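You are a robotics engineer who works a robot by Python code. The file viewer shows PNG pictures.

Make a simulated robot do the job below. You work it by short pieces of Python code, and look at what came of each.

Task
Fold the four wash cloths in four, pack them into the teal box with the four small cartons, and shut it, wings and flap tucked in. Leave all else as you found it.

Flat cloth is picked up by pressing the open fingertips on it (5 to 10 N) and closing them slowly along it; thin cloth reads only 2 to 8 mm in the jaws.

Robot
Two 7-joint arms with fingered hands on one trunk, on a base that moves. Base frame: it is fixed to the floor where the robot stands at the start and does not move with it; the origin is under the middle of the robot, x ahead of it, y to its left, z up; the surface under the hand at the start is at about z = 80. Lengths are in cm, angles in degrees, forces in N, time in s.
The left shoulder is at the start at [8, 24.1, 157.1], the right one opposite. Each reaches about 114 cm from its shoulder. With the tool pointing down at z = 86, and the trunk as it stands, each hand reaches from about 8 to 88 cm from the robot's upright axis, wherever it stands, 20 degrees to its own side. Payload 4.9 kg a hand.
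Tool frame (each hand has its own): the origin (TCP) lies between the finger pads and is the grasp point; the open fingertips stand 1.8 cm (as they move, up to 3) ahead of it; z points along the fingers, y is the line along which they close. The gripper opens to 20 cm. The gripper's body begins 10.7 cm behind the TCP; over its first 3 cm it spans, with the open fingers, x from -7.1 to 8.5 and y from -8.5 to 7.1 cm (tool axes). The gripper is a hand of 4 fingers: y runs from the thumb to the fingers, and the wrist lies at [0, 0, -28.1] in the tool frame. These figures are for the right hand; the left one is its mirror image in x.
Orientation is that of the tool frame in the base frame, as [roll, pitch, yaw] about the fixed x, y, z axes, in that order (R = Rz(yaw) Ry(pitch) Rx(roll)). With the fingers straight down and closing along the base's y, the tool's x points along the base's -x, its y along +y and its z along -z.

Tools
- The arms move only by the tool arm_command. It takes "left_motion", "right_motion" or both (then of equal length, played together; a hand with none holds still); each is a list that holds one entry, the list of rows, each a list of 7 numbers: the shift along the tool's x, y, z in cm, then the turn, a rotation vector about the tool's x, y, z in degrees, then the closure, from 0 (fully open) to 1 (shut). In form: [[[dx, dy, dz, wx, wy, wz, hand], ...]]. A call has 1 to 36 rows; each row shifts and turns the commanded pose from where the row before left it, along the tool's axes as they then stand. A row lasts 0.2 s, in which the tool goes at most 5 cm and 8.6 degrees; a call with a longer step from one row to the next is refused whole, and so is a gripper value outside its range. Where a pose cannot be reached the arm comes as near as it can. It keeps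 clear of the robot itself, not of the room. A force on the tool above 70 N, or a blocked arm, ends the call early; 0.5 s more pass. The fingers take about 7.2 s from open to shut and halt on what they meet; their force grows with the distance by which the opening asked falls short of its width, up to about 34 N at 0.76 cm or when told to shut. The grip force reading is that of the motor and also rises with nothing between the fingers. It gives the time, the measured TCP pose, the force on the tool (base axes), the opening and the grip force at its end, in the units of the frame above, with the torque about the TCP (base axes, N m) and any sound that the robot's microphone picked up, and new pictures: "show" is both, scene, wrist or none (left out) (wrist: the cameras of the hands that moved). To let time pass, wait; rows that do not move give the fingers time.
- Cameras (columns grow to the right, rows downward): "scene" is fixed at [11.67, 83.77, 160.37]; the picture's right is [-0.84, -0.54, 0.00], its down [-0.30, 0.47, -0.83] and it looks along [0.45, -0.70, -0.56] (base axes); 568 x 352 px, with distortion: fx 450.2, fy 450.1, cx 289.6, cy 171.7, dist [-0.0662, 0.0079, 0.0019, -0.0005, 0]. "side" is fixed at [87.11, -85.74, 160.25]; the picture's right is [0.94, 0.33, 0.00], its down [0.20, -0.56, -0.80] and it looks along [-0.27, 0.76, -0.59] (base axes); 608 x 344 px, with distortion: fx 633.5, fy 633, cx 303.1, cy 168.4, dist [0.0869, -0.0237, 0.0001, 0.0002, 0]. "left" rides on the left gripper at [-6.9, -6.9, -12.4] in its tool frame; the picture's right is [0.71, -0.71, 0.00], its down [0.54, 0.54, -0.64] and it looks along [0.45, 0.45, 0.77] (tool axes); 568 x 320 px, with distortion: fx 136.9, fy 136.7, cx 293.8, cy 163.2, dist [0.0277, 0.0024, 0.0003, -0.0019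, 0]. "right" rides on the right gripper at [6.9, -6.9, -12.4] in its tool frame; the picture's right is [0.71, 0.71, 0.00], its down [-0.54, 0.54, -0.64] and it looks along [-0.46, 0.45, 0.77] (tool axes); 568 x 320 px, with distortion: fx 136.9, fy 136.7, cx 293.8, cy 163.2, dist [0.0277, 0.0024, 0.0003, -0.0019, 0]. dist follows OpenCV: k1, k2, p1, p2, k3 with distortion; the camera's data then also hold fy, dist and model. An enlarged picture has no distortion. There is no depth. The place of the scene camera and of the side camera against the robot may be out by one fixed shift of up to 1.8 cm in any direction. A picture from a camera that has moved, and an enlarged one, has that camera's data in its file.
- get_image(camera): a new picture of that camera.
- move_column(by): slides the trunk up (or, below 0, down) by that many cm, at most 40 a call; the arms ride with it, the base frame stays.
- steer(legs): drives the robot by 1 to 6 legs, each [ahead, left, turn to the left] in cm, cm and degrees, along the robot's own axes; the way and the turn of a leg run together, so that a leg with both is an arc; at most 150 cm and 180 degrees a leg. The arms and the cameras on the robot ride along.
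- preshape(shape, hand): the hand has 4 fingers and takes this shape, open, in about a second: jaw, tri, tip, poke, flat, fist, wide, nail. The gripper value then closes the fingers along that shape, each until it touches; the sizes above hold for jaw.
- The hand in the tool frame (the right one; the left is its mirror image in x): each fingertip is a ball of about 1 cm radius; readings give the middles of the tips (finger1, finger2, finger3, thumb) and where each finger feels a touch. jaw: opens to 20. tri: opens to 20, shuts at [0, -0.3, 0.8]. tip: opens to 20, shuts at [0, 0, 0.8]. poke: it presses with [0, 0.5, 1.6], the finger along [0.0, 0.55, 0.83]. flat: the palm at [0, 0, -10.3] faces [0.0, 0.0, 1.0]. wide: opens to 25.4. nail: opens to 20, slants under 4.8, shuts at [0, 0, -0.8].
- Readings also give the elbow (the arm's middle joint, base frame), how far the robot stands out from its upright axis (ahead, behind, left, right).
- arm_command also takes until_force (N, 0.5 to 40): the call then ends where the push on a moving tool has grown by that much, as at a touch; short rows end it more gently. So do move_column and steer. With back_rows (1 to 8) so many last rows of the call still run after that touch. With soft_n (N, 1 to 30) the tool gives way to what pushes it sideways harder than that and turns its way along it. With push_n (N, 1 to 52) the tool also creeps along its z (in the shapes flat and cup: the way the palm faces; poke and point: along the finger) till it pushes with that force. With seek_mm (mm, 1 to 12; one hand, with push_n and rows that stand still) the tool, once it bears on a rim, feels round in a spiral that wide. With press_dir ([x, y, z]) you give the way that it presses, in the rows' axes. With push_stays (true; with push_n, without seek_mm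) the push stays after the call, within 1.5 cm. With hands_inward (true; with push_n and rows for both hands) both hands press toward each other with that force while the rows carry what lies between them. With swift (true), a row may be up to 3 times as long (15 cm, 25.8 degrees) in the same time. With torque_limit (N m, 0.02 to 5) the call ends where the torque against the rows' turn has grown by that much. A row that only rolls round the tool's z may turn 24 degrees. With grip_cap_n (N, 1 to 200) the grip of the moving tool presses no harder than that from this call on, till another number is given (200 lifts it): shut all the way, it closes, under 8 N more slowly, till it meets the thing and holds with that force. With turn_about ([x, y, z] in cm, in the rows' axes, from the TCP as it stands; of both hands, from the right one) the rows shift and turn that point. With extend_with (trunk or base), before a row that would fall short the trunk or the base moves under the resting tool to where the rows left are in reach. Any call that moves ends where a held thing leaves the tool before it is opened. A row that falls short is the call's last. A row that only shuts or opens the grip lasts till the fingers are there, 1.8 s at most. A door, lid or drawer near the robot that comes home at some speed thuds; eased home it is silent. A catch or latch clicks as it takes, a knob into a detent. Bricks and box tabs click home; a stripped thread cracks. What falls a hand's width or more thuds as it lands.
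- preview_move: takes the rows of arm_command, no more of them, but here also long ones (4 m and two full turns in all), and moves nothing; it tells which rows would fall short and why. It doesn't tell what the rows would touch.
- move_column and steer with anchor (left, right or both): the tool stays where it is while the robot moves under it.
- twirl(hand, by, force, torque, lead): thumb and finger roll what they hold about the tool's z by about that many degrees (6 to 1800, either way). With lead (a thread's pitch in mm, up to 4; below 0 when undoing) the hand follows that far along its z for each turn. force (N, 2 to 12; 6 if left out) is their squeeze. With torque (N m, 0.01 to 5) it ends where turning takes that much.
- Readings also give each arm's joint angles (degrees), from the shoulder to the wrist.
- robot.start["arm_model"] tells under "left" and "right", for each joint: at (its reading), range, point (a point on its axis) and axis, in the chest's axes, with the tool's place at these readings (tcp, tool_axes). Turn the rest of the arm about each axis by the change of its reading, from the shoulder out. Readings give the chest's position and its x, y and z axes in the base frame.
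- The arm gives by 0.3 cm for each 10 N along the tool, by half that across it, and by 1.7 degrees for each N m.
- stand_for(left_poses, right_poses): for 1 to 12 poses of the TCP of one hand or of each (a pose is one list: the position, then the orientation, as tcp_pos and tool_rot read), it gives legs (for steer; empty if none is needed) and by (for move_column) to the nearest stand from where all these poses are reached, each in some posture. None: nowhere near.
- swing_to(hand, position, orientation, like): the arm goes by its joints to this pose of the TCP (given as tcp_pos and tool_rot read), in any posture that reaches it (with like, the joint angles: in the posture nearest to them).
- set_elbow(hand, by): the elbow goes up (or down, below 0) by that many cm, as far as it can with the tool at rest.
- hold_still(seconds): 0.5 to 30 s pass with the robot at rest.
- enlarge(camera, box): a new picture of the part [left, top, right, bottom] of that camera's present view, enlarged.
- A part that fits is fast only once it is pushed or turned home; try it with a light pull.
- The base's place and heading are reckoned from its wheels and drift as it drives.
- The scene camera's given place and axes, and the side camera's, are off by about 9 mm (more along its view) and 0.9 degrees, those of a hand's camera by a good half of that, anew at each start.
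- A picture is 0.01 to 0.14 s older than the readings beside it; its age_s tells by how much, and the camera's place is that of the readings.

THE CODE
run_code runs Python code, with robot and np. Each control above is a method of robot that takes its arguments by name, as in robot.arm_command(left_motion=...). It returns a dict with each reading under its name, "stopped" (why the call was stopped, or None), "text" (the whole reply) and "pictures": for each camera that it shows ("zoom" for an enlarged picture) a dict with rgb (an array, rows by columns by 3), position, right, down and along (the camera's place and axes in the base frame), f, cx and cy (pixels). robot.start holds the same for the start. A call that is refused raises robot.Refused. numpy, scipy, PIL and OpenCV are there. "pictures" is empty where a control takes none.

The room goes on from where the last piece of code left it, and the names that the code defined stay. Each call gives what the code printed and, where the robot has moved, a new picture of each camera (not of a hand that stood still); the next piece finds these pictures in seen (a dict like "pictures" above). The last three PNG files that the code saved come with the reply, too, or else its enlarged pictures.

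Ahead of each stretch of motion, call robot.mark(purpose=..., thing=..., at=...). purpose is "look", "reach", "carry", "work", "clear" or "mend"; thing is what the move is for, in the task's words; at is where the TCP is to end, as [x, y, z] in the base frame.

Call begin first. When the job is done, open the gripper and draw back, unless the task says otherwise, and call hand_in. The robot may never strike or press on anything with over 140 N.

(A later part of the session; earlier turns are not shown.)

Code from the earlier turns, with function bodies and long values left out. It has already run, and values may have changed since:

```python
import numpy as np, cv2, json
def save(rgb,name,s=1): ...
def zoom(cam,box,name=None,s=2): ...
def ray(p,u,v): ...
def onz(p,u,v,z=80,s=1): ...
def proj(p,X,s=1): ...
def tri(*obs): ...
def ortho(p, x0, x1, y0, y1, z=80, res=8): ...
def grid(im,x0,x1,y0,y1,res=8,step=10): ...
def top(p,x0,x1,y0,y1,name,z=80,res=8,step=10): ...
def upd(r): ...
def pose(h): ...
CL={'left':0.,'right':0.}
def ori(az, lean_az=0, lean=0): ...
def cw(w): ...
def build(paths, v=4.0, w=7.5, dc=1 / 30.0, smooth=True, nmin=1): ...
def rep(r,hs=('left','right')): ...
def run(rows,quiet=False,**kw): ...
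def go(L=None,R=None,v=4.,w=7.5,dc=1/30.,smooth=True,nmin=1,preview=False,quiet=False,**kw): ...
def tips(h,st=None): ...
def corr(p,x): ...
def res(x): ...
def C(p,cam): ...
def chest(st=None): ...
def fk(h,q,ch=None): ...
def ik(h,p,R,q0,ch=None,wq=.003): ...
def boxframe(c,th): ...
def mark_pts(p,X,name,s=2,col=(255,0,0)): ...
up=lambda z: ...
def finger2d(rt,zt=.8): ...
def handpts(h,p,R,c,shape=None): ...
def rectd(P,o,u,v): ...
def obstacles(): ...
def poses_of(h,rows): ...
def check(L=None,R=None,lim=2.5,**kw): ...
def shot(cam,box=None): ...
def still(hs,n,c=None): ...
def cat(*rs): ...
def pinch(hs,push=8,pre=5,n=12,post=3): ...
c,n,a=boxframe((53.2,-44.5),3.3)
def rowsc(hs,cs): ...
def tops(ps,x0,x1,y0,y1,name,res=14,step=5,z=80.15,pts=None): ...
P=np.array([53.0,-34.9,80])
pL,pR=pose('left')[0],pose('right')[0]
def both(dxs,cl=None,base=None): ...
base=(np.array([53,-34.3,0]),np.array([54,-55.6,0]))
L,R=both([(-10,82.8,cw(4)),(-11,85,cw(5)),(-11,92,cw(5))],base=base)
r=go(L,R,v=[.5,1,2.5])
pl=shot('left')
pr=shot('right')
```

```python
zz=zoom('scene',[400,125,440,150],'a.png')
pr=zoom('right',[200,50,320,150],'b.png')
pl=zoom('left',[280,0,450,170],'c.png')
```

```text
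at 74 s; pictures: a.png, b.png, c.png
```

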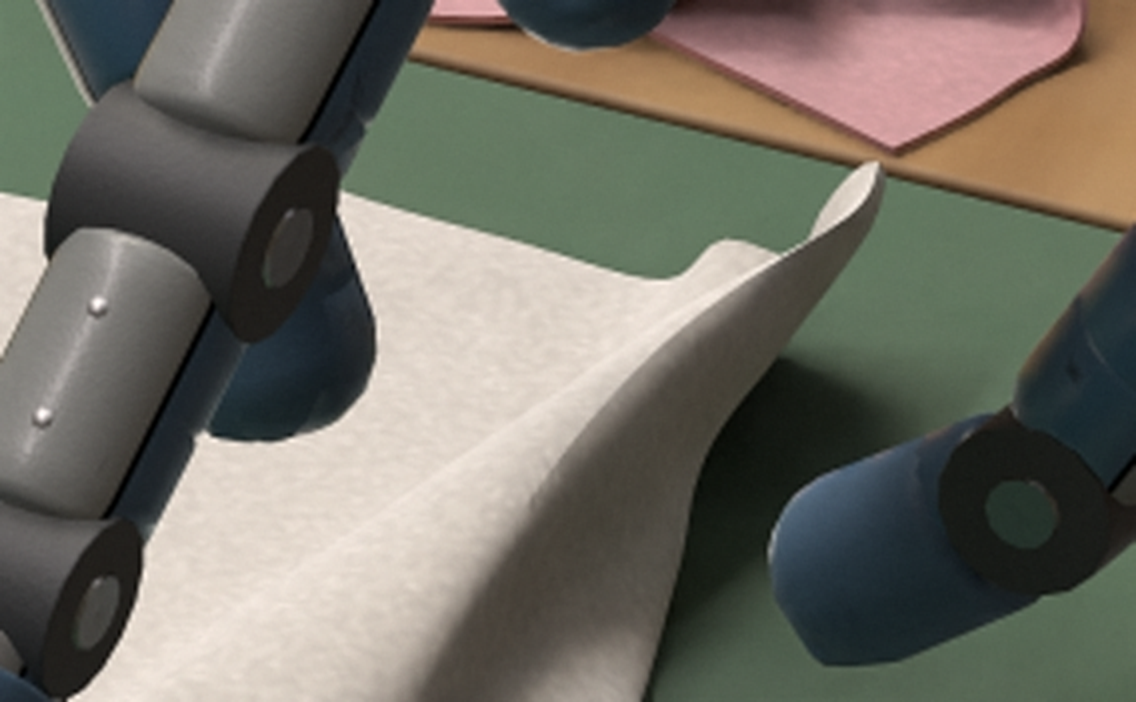

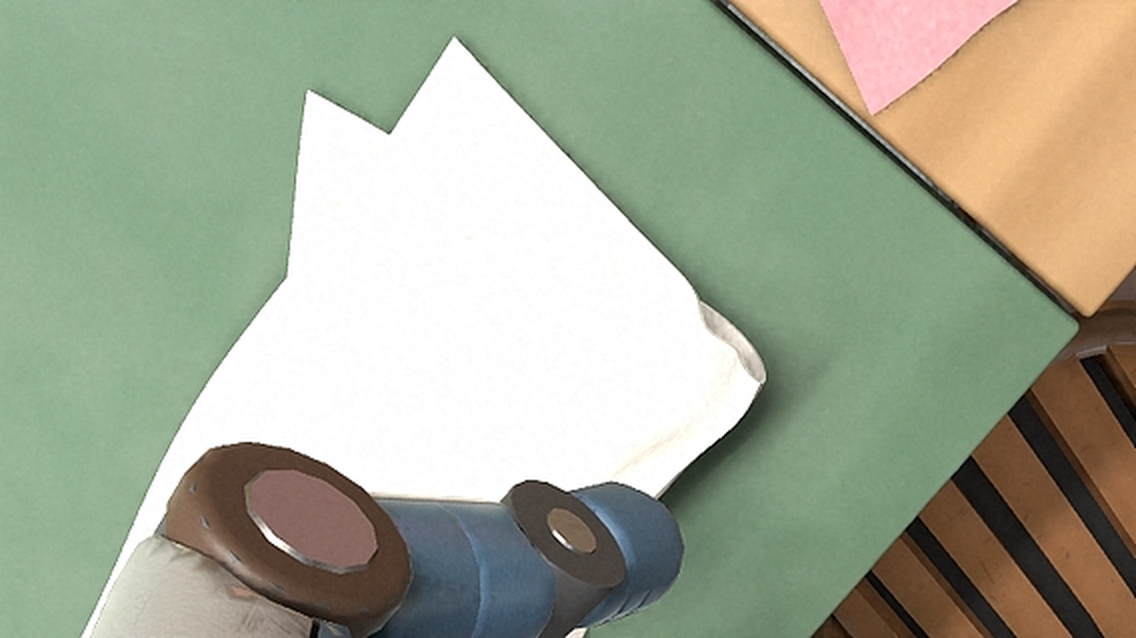

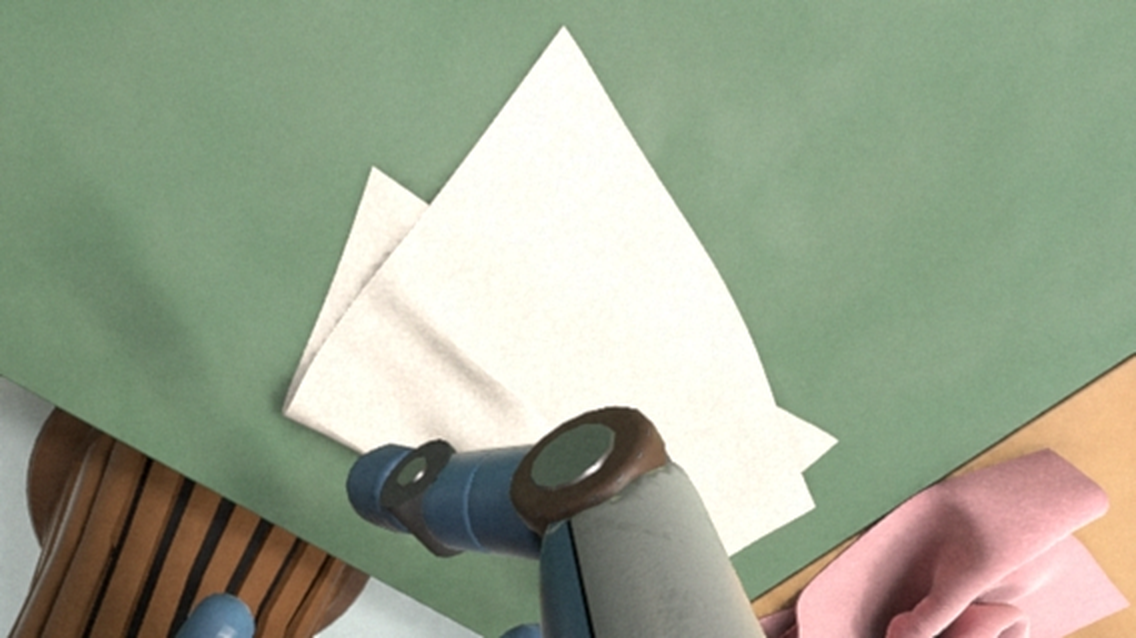

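```python
ZT=79.7
for nm,uv in dict(TL=(564,26),BL=(373,166),BR=(838,440),TR=(815,507),foldL=(284,413)).items(): print('L',nm,onz(pl,*uv,ZT,2))
for nm,uv in dict(TR=(455,37),BR=(308,90),X=(390,133),tab=(1078,325)).items(): print('R',nm,onz(pr,*uv,ZT,2))
print(tri((pl,838,440,2),(pr,308,90,2)),tri((pl,815,507,2),(pr,455,37,2)))
```

```text
L TL [ 57.42 -33.66  79.7 ]
L BL [ 51.34 -31.1   79.7 ]
L BR [ 56.95 -55.35  79.7 ]
L TR [ 54.77 -58.37  79.7 ]
L foldL [ 42.35 -33.61  79.7 ]
R TR [ 54.13 -58.35  79.7 ]
R BR [ 56.3  -55.35  79.7 ]
R X [ 54.52 -55.75  79.7 ]
R tab [ 38.66 -63.14  79.7 ]
(array([ 56.64, -55.31,  79.65]), [0.3119005235465751, 0.31190052354658376]) (array([ 54.46, -58.33,  79.67]), [0.3115441475897321, 0.3115441475897444])
at 74 s; pictures: none, as the robot has not moved
```

```python
robot.mark(purpose='mend',thing='white wash cloth',at=[52.9,-35.3,82])
P=np.array([52.9,-35.3,80])
L=[([42,-33.5,92],),([48,-33.5,89],),(P+up(5),ori(176),cw(4.7)),(P+up(2.3),)]
R=[([44,-64,93],),([49,-65,92],),([51,-64,91],ori(174),cw(4.7)),(None,)]
check(L,R); r=go(L,R,v=[4,3,2.5,1.2],quiet=True)
def press(hs,push=8,n=6,cap=20):
    r=run(rowsc(hs,[0]*0) if False else {h:[[0,0,0,0,0,0,CL[h]]]*n for h in hs},push_n=push,grip_cap_n=cap,quiet=True); return r
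def shut(h,shift=(0,0,0),n=6,push=8):
    d=pose(h)[1].inv().apply(np.array(shift,float))/n
    rows=[[0,0,0,0,0,0,CL[h]]]*2+[[*map(float,d),0,0,0,1.0]]*n+[[0,0,0,0,0,0,1.0]]*2
    r=run({h:rows},push_n=push); CL[h]=1.0; print(r[h+'_fingertips']); return r
r=press(['left']); rep(r,['left']); print(r['left_fingertips'])
pl=zoom('left',[230,70,400,200],'a.png')
r=shut('left',(-2.0,0,0))
pl=zoom('left',[230,70,400,200],'b.png')
zz=zoom('scene',[355,125,435,180],'c.png')
```

```text
near (of 13 ): {('left', 'table'): (0.5, 12), 'hands': (1.0, 10)}
t 78.6 stopped: None
  left [53.01, -35.3, 81.69] [-180.0, -0.1, -94.0] F [0.5, 0.5, 0.2] w 4.45 g 4.6 q [-77.7, 48.1, 115.8, 90.8, -44.6, -71.6, 144.8]
  > left joints allow a turn about the tool's z of: [360.0, -50.0]
[[-13.69, -0.02, -0.57], [0.0, 2.08, 0.2], [13.31, 0.01, -0.15], [-0.05, -2.45, 0.38]]
t 81.4 stopped: None
  left [51.32, -35.31, 81.81] [-179.1, 0.1, -94.1] F [8.6, 2.7, 9.3] w 1.12 g 20.1 q [-80.8, 48.5, 118.6, 93.8, -43.1, -70.9, 143.6]
  > left joints allow a turn about the tool's z of: [350.0, -60.0]
[[-11.59, -0.02, 0.65], [0.04, 0.66, 0.27], [11.95, -0.07, 0.48], [-0.02, -1.26, 0.64]]
at 81 s; pictures: scene, right, left, side, a.png, b.png, c.png
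```

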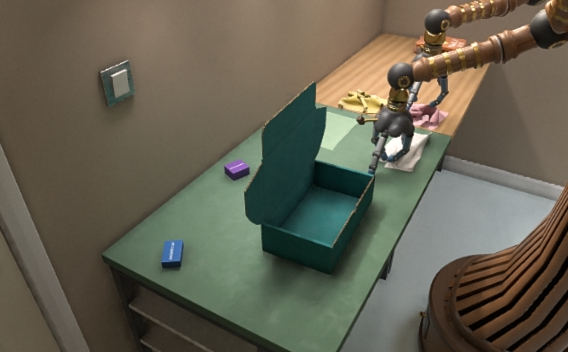

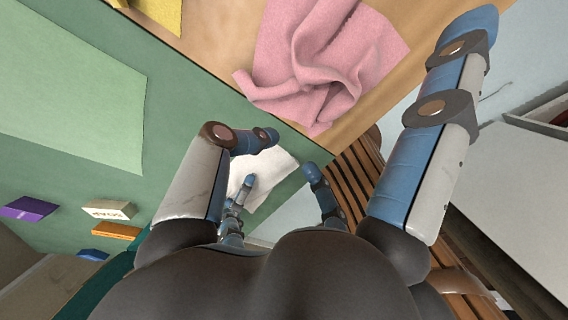

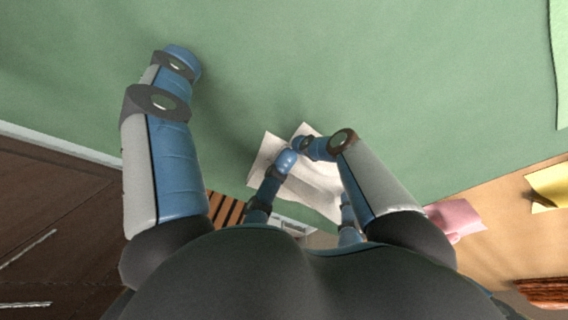

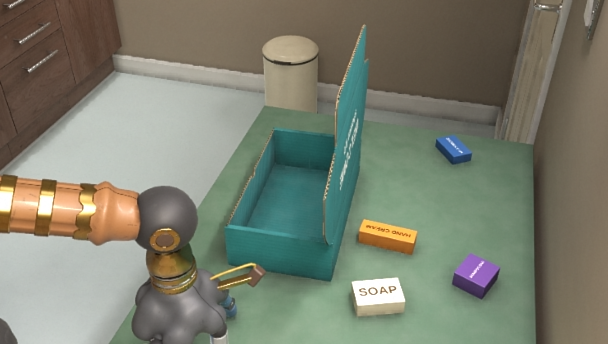

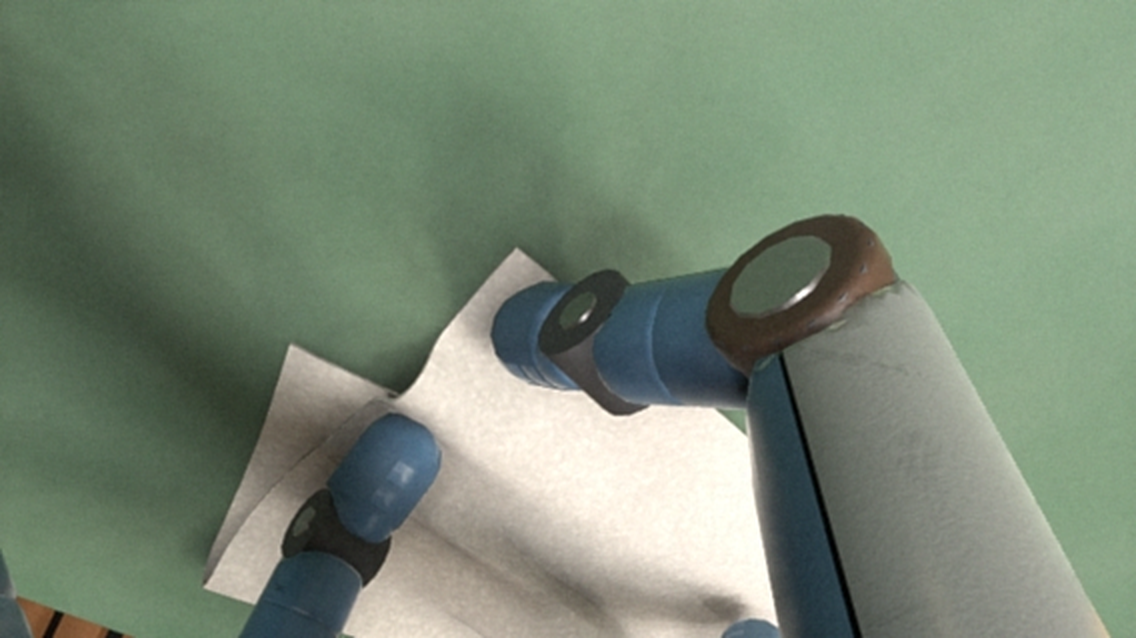

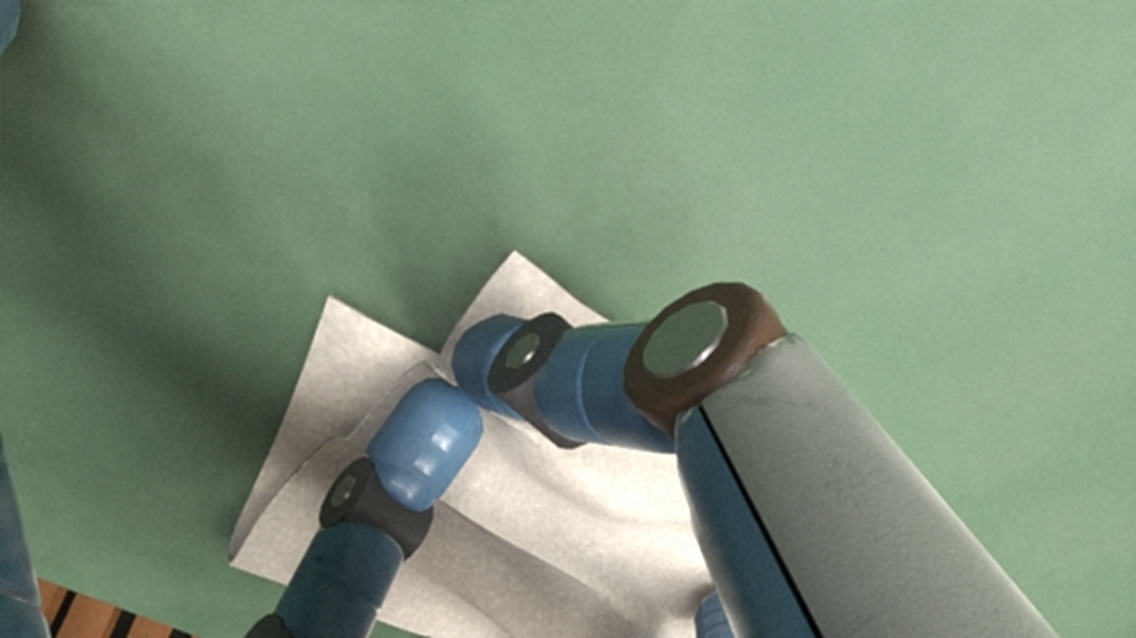

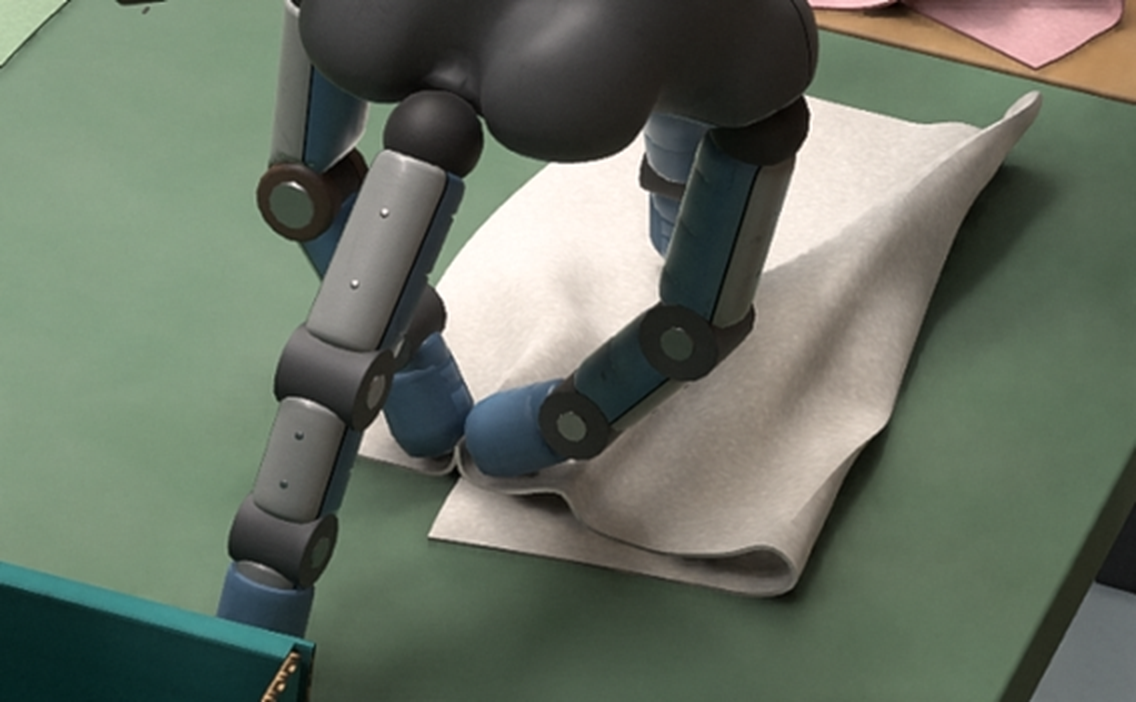

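```python
r=go(L=[([51,-35.2,83.5],),([48.5,-34.8,86.5],)],v=1.0)
print(r['left_fingertips'])
pl=zoom('left',[230,70,400,200],'b.png')
zz=zoom('scene',[355,115,445,180],'c.png')
```

```text
t 83.2 stopped: None
  left [48.21, -34.84, 86.08] [-179.5, -0.2, -94.1] F [1.8, 0.5, -2.4] w 1.12 g 19.9 q [-85.3, 51.6, 121.3, 103.5, -43.1, -75.2, 139.9]
  > left joints allow a turn about the tool's z of: [340.0, -60.0]
[[-11.59, -0.02, 0.65], [0.04, 0.66, 0.27], [11.43, 0.08, 0.63], [-0.02, -1.26, 0.64]]
at 84 s; pictures: scene, left, side, b.png, c.png
```

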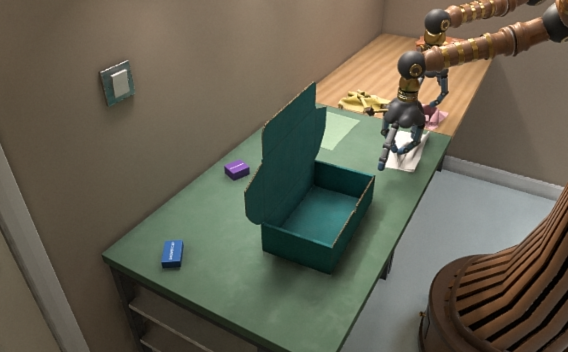

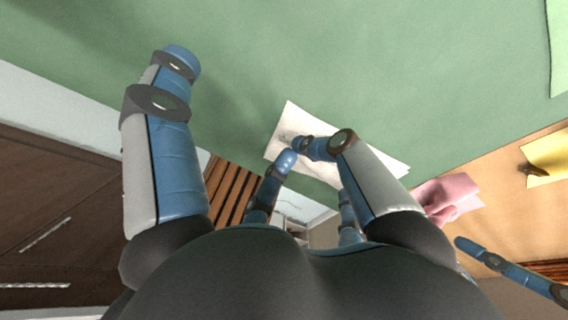

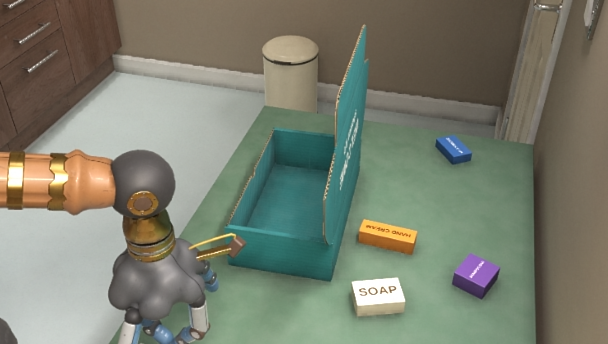

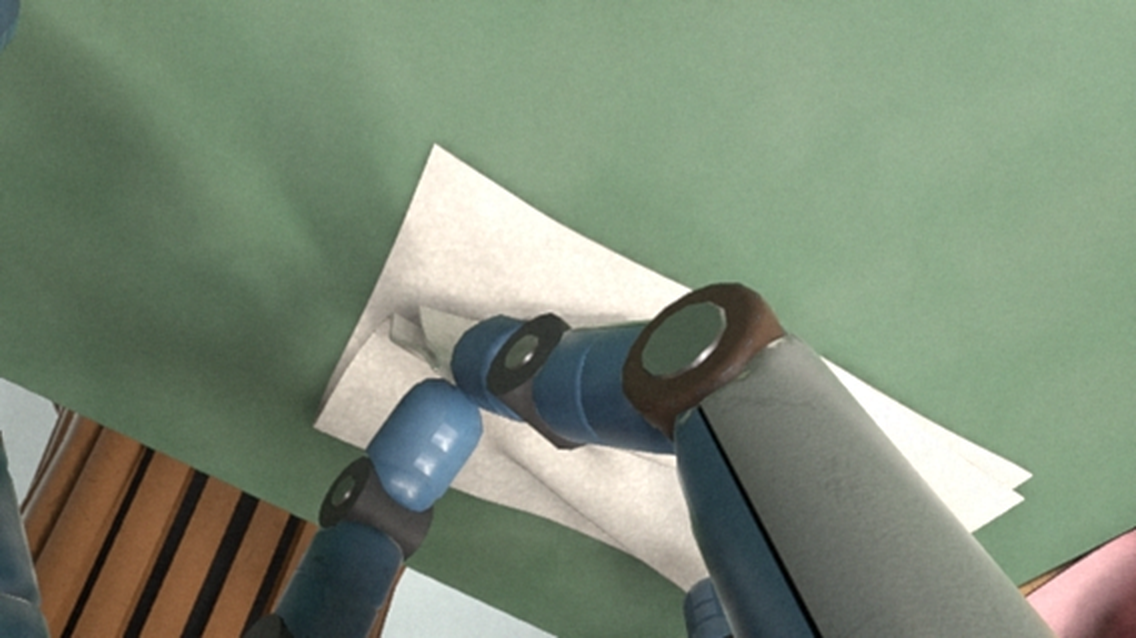

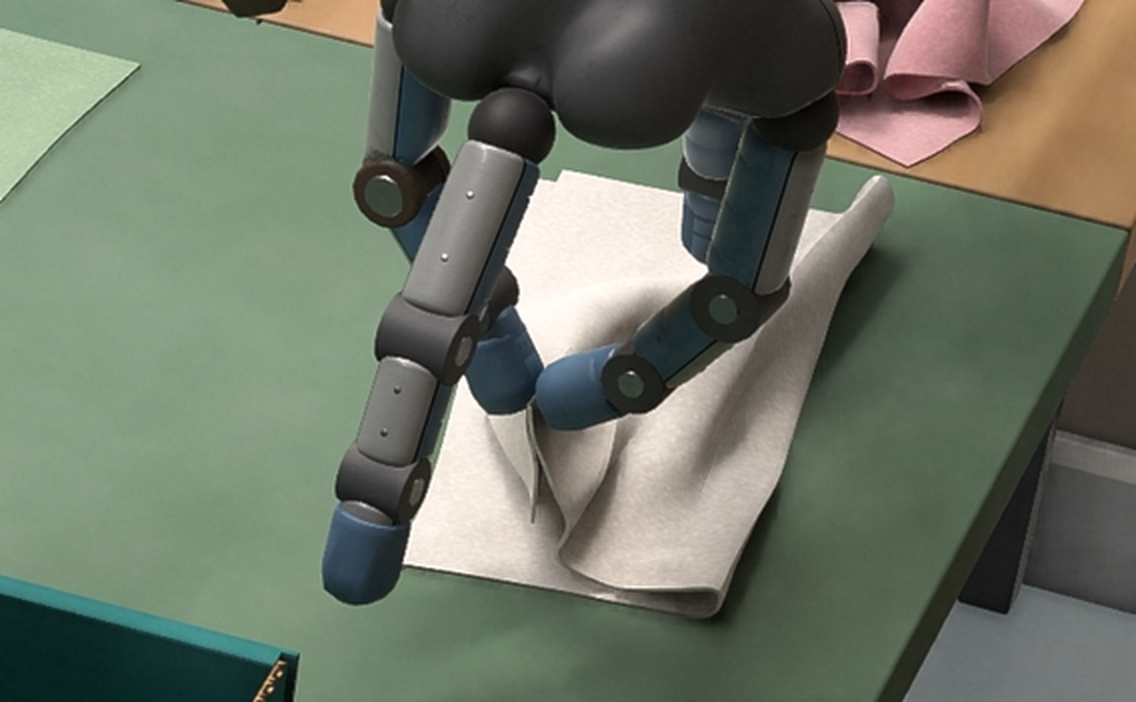

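```python
for nm,uv in dict(BL=(435,144),BR=(1032,475),TR=(1024,499),foldL=(314,428)).items(): print('L',nm,onz(pl,*uv,ZT,2))
pl0=shot('left'); pr0=shot('right')
tops([pl0,pr0],33,70,-63,-26,'c.png',res=17,z=ZT)
pr=zoom('right',[200,120,340,240],'b.png')
```

```text
L BL [ 51.29 -31.2   79.7 ]
L BR [ 56.89 -55.37  79.7 ]
L TR [ 56.2  -56.45  79.7 ]
L foldL [ 41.33 -33.92  79.7 ]
at 88 s; pictures: c.png, b.png
```

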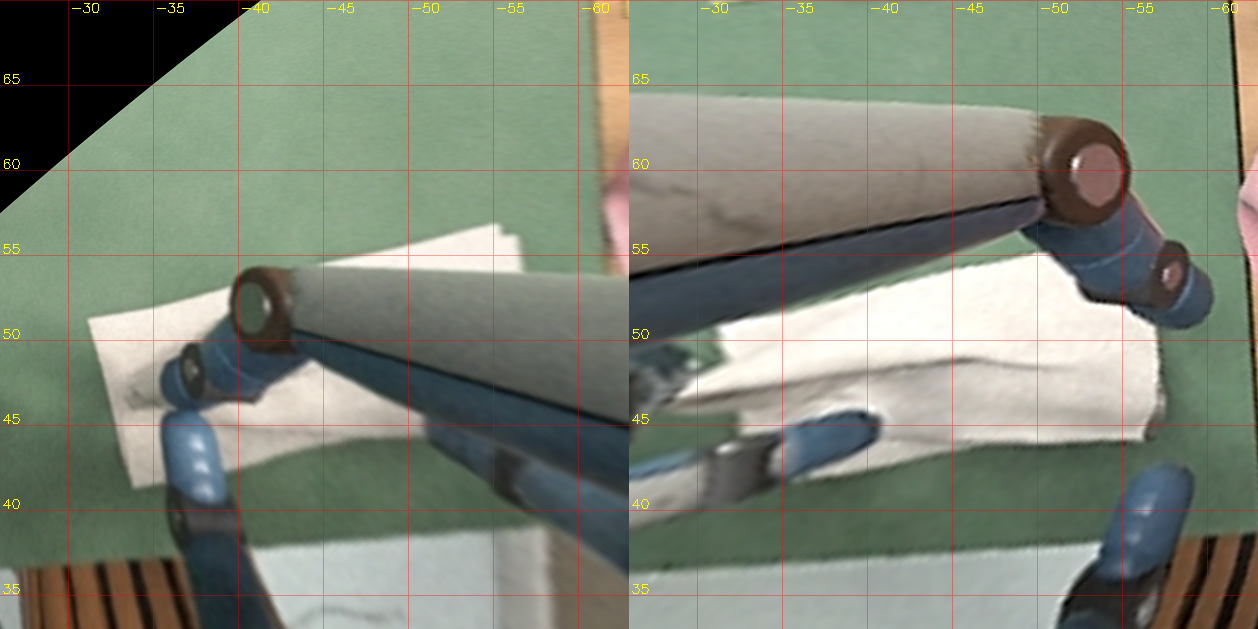

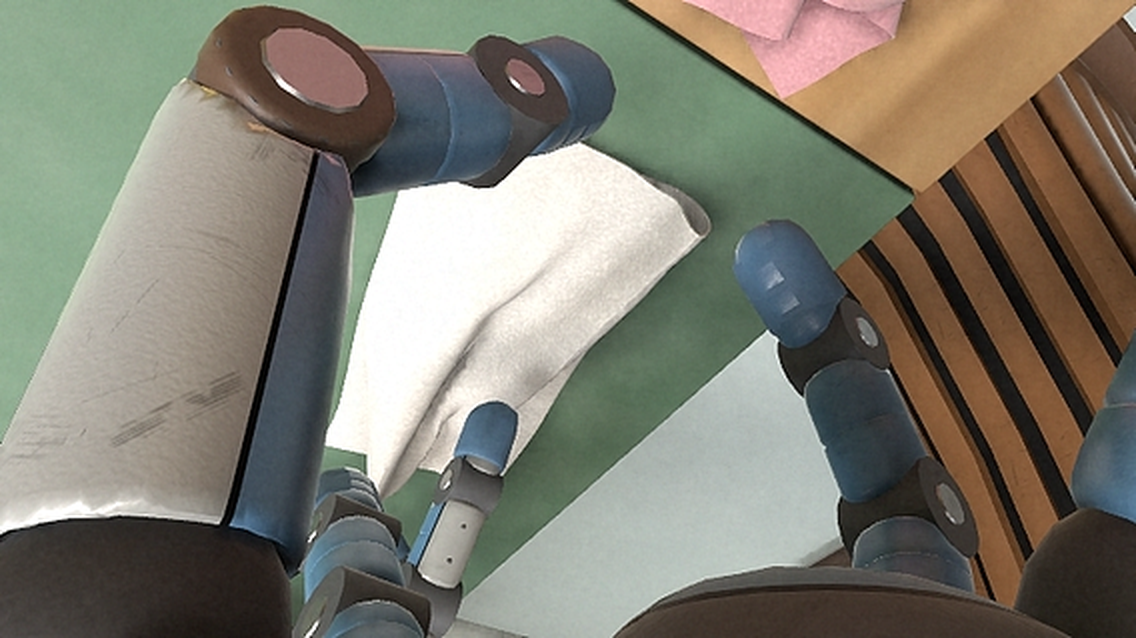

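```python
robot.mark(purpose='mend',thing='white wash cloth',at=[47,-33.6,82.6])
L=[([49.5,-33.6,87],ori(182)),([51.0,-32.9,86.2],ori(187)),([49.8,-33.1,84.2],),([47.3,-33.6,82.7],)]
check(L); r=go(L,v=.8)
zz=zoom('scene',[365,125,445,180],'a.png')
r=go(L=[([47,-33.6,83.0],None,cw(2.5)),([46,-34.5,87],None,cw(6))],v=.8)
pl=zoom('left',[230,40,420,200],'b.png')
zz=zoom('scene',[365,125,445,180],'c.png')
```

```text
near (of 7 ): {('left', 'front'): (1.9, 4), ('left', 'bR'): (2.1, 3), ('left', 'table'): (0.9, 6), 'hands': (1.6, 2)}
t 91.2 stopped: None
  left [47.29, -33.51, 82.67] [179.5, 0.3, -82.8] F [3.8, 1.7, -0.1] w 1.12 g 19.7 q [-82.4, 51.8, 124.6, 99.8, -43.6, -70.7, 148.9]
  > left joints allow a turn about the tool's z of: [350.0, -50.0]
t 94.4 stopped: None
  left [45.94, -34.51, 87.01] [179.6, 0.3, -82.8] F [1.2, 0.5, -1.9] w 5.95 g 0.1 q [-85.6, 55.2, 124.5, 107.0, -45.1, -74.1, 147.8]
  > left joints allow a turn about the tool's z of: [340.0, -50.0]
at 94 s; pictures: scene, left, side, a.png, b.png, c.png
```

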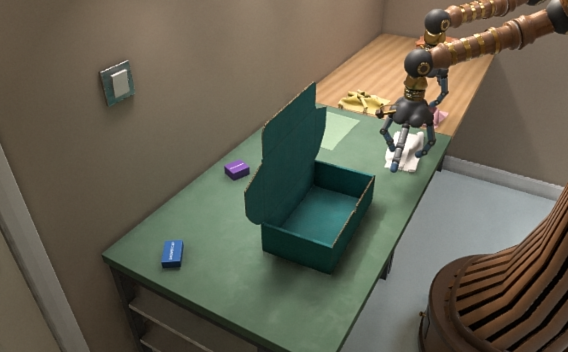

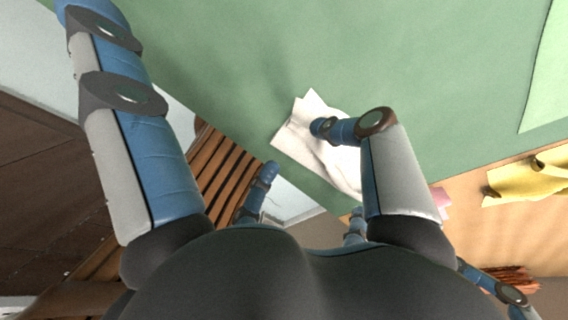

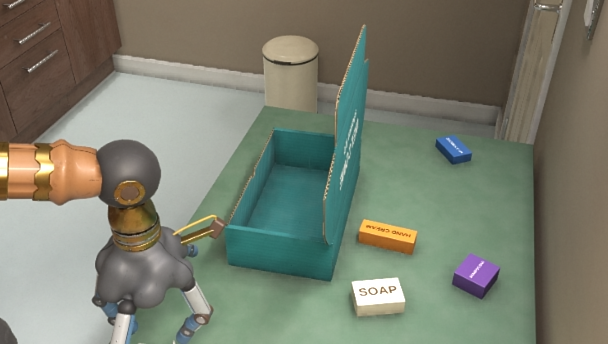

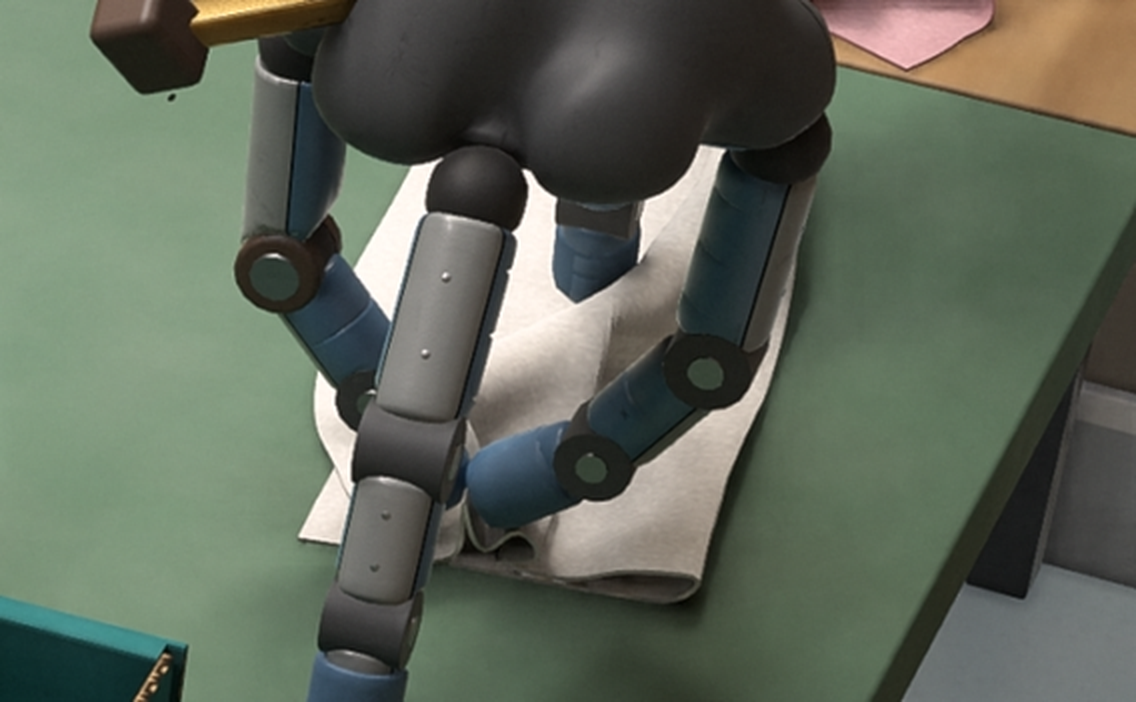

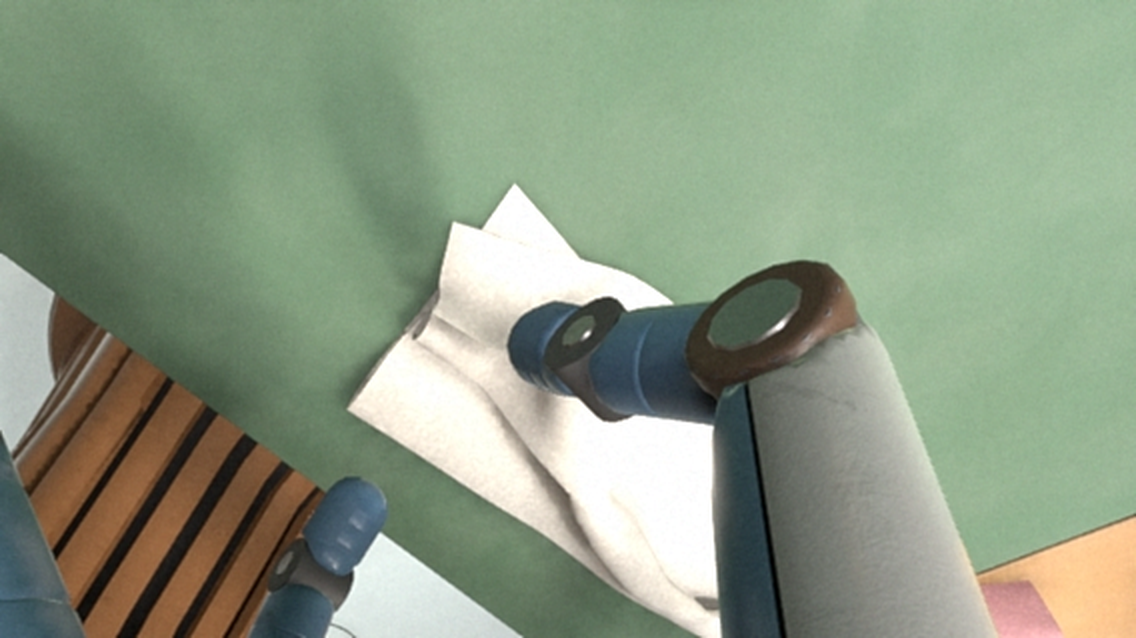

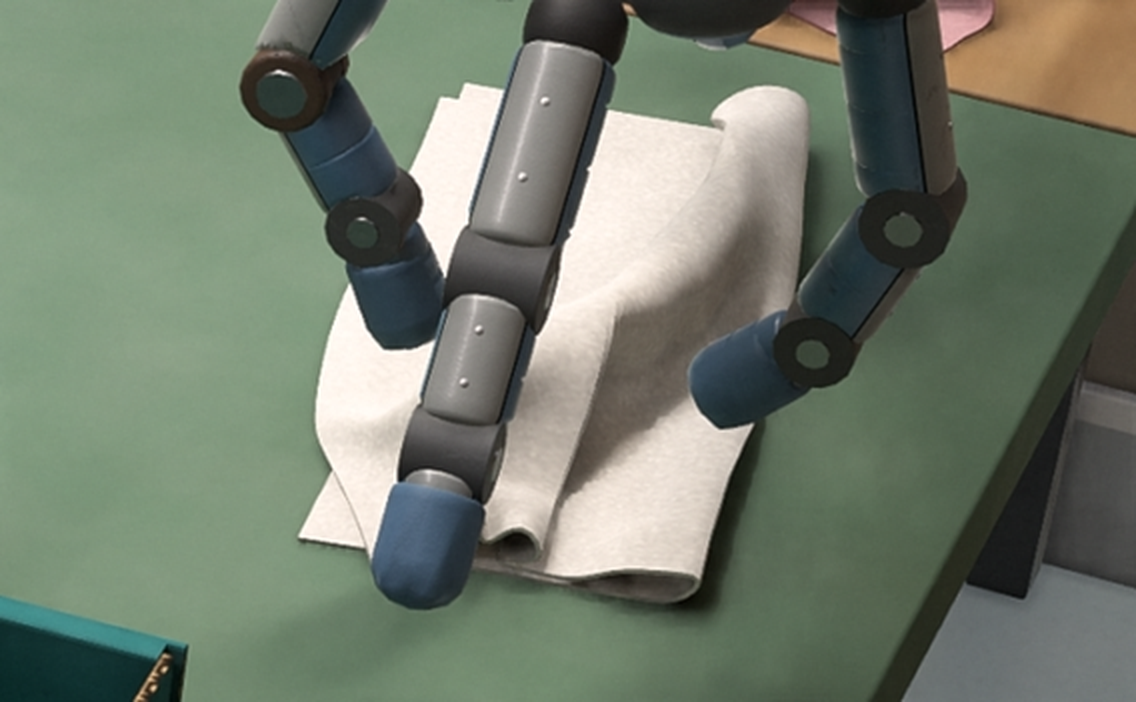

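```python
for nm,uv,z in [('BL',(515,184),ZT),('TL',(454,222),80),('fold',(348,408),80),('pleat',(415,335),81),('pleat2',(570,495),82)]: print(nm,onz(pl,*uv,z,2))
P=np.array([46.0,-35.2,80])
robot.mark(purpose='mend',thing='white wash cloth',at=list(P+up(2)))
r=go(L=[(P+up(4.5),ori(188),cw(4.8)),(P+up(2.1),)],v=1.2)
d=pose('left')[1].inv().apply([-.8,-.1,0])/12
rows=[[0,0,0,0,0,0,cw(4.8)]]*2+[[*map(float,d),0,0,0,cw(4.8+6.2*(i+1)/12)] for i in range(12)]
r=run({'left':rows},push_n=4); print(r['left_fingertips'])
r=go(L=[(pose('left')[0]+up(3),),([45,-32,91],)],v=2.5,quiet=True)
pl=zoom('left',[230,20,450,200],'b.png')
zz=zoom('scene',[365,125,445,180],'c.png')
```

```text
BL [ 51.23 -31.15  79.7 ]
TL [ 49.07 -30.81  80.  ]
fold [ 41.38 -33.8   80.  ]
pleat [ 45.9  -32.71  81.  ]
pleat2 [ 46.84 -41.67  82.  ]
t 96.1 stopped: None
  left [46.02, -35.25, 82.09] [-179.9, -0.1, -81.7] F [2.8, 1.3, 2.7] w 4.79 g 0.0 q [-85.0, 52.8, 126.6, 100.3, -42.9, -68.8, 150.6]
  > left joints allow a turn about the tool's z of: [340.0, -50.0]
t 99.5 stopped: None
  left [45.22, -35.36, 81.95] [-179.8, -0.2, -81.8] F [3.1, 0.6, 4.7] w 11.53 g 0.1 q [-85.9, 53.1, 127.7, 101.0, -42.3, -68.5, 150.2]
  > left_touch: [-, [0.0, 6.76, 1.94], -, -]
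  > left joints allow a turn about the tool's z of: [340.0, -50.0]
[[-14.61, 0.03, -1.31], [-0.01, 6.71, 0.85], [14.41, 0.03, -1.1], [0.0, -6.71, 0.77]]
at 101 s; pictures: scene, left, side, b.png, c.png
```

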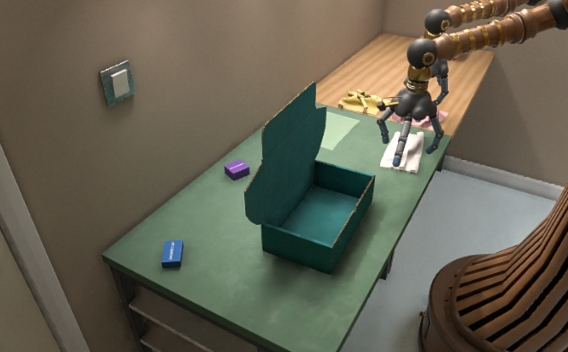

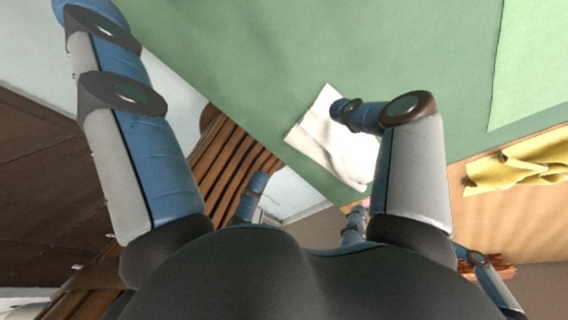

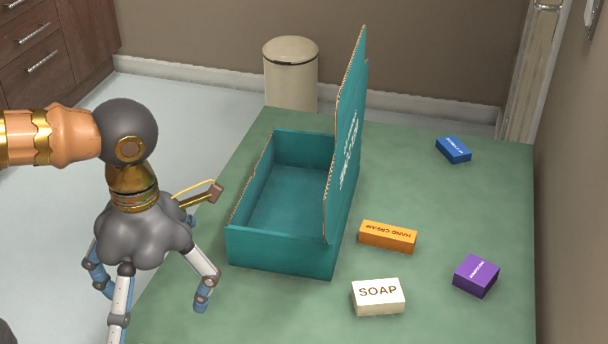

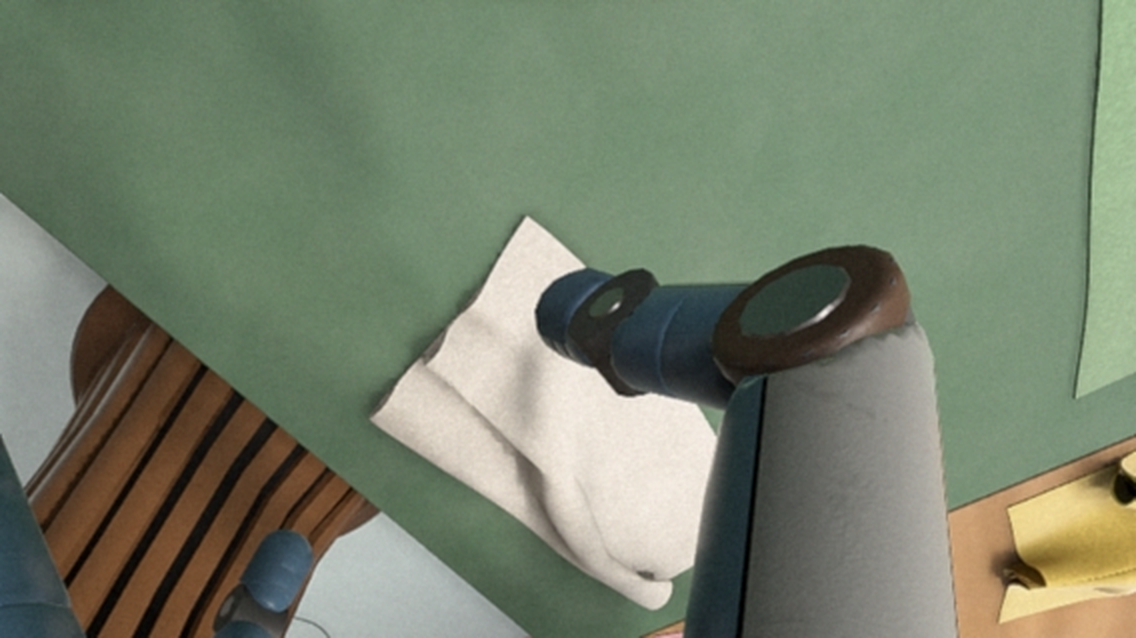

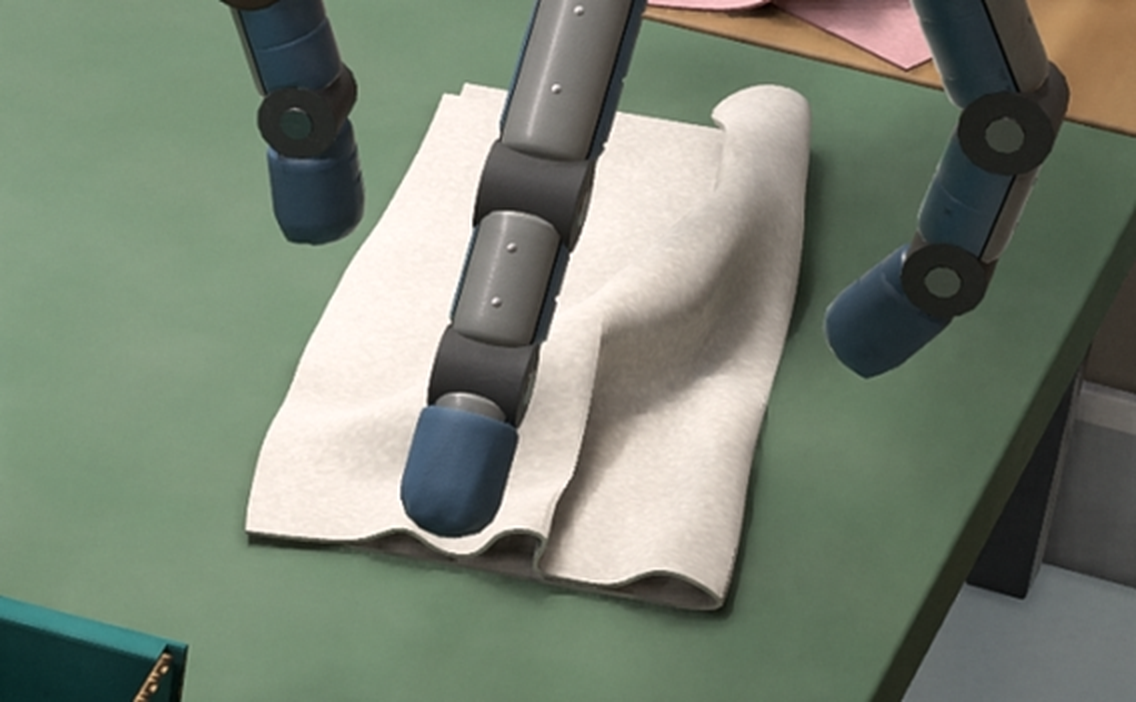

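```python
for nm,uv,z in [('TL',(527,216),80),('fold',(372,418),80.2),('pleat',(425,362),81),('pleat2',(545,480),81.5),('foldmid',(540,540),80.3)]: print(nm,onz(pl,*uv,z,2))
P=np.array([44.4,-39.6,80])
L=[([44,-34,92],ori(150),cw(8)),(P+up(7),ori(102),cw(6)),(P+up(2.3),)]
R=[([53,-70,93],),([55,-72,93],),(None,)]
check(L,R)
robot.mark(purpose='mend',thing='white wash cloth',at=list(P+up(2)))
r=go(L,R,v=[3,3,1.2]); print(r['left_elbow'])
d=pose('left')[1].inv().apply([-2.6,-.5,0])/6
rows=[[0,0,0,0,0,0,cw(6)]]*2+[[*map(float,d),0,0,0,cw(6)] for i in range(6)]
r=run({'left':rows},push_n=4); print(r['left_fingertips'])
r=go(L=[(pose('left')[0]+up(3),),([46.5,-44,89],None,cw(6))],v=2.5,quiet=True)
pl=shot('left'); pr=shot('right'); tops([pl,pr],33,70,-63,-26,'b.png',res=17,z=ZT)
zz=zoom('scene',[365,125,445,180],'c.png')
```

```text
TL [ 52.37 -30.35  80.  ]
fold [ 41.33 -33.77  80.2 ]
pleat [ 45.57 -32.61  81.  ]
pleat2 [ 47.02 -41.94  81.5 ]
foldmid [ 44.36 -47.1   80.3 ]
near (of 25 ): {('left', 'table'): (0.5, 24)}
t 104.6 stopped: None
  left [44.35, -39.51, 82.18] [180.0, -0.3, -168.2] F [0.2, 1.7, 1.1] w 6.02 g 0.0 q [-94.1, 49.5, 124.5, 100.2, -41.1, -72.1, 74.2]
  right [54.97, -71.96, 92.98] [180.0, -0.1, -96.0] F [1.0, -0.7, -0.9] w 4.69 g 0.0 q [65.2, 55.3, -112.5, 105.5, 49.9, -81.4, -123.2]
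  > left joints allow a turn about the tool's z of: [260.0, -130.0]
  > right joints allow a turn about the tool's z of: [340.0, -70.0]
[8.9, -54.5, 126.1]
t 106.7 stopped: None
  left [41.81, -40.03, 82.0] [180.0, 0.0, -168.2] F [4.7, 3.0, 4.0] w 5.98 g 0.0 q [-97.7, 50.9, 127.8, 102.4, -40.3, -70.7, 73.9]
  > left joints allow a turn about the tool's z of: [250.0, -130.0]
[[-14.61, 0.03, -1.31], [-0.11, 3.9, 0.72], [14.56, -0.01, -1.24], [-0.06, -4.02, 0.76]]
at 108 s; pictures: scene, right, left, side, b.png, c.png
```

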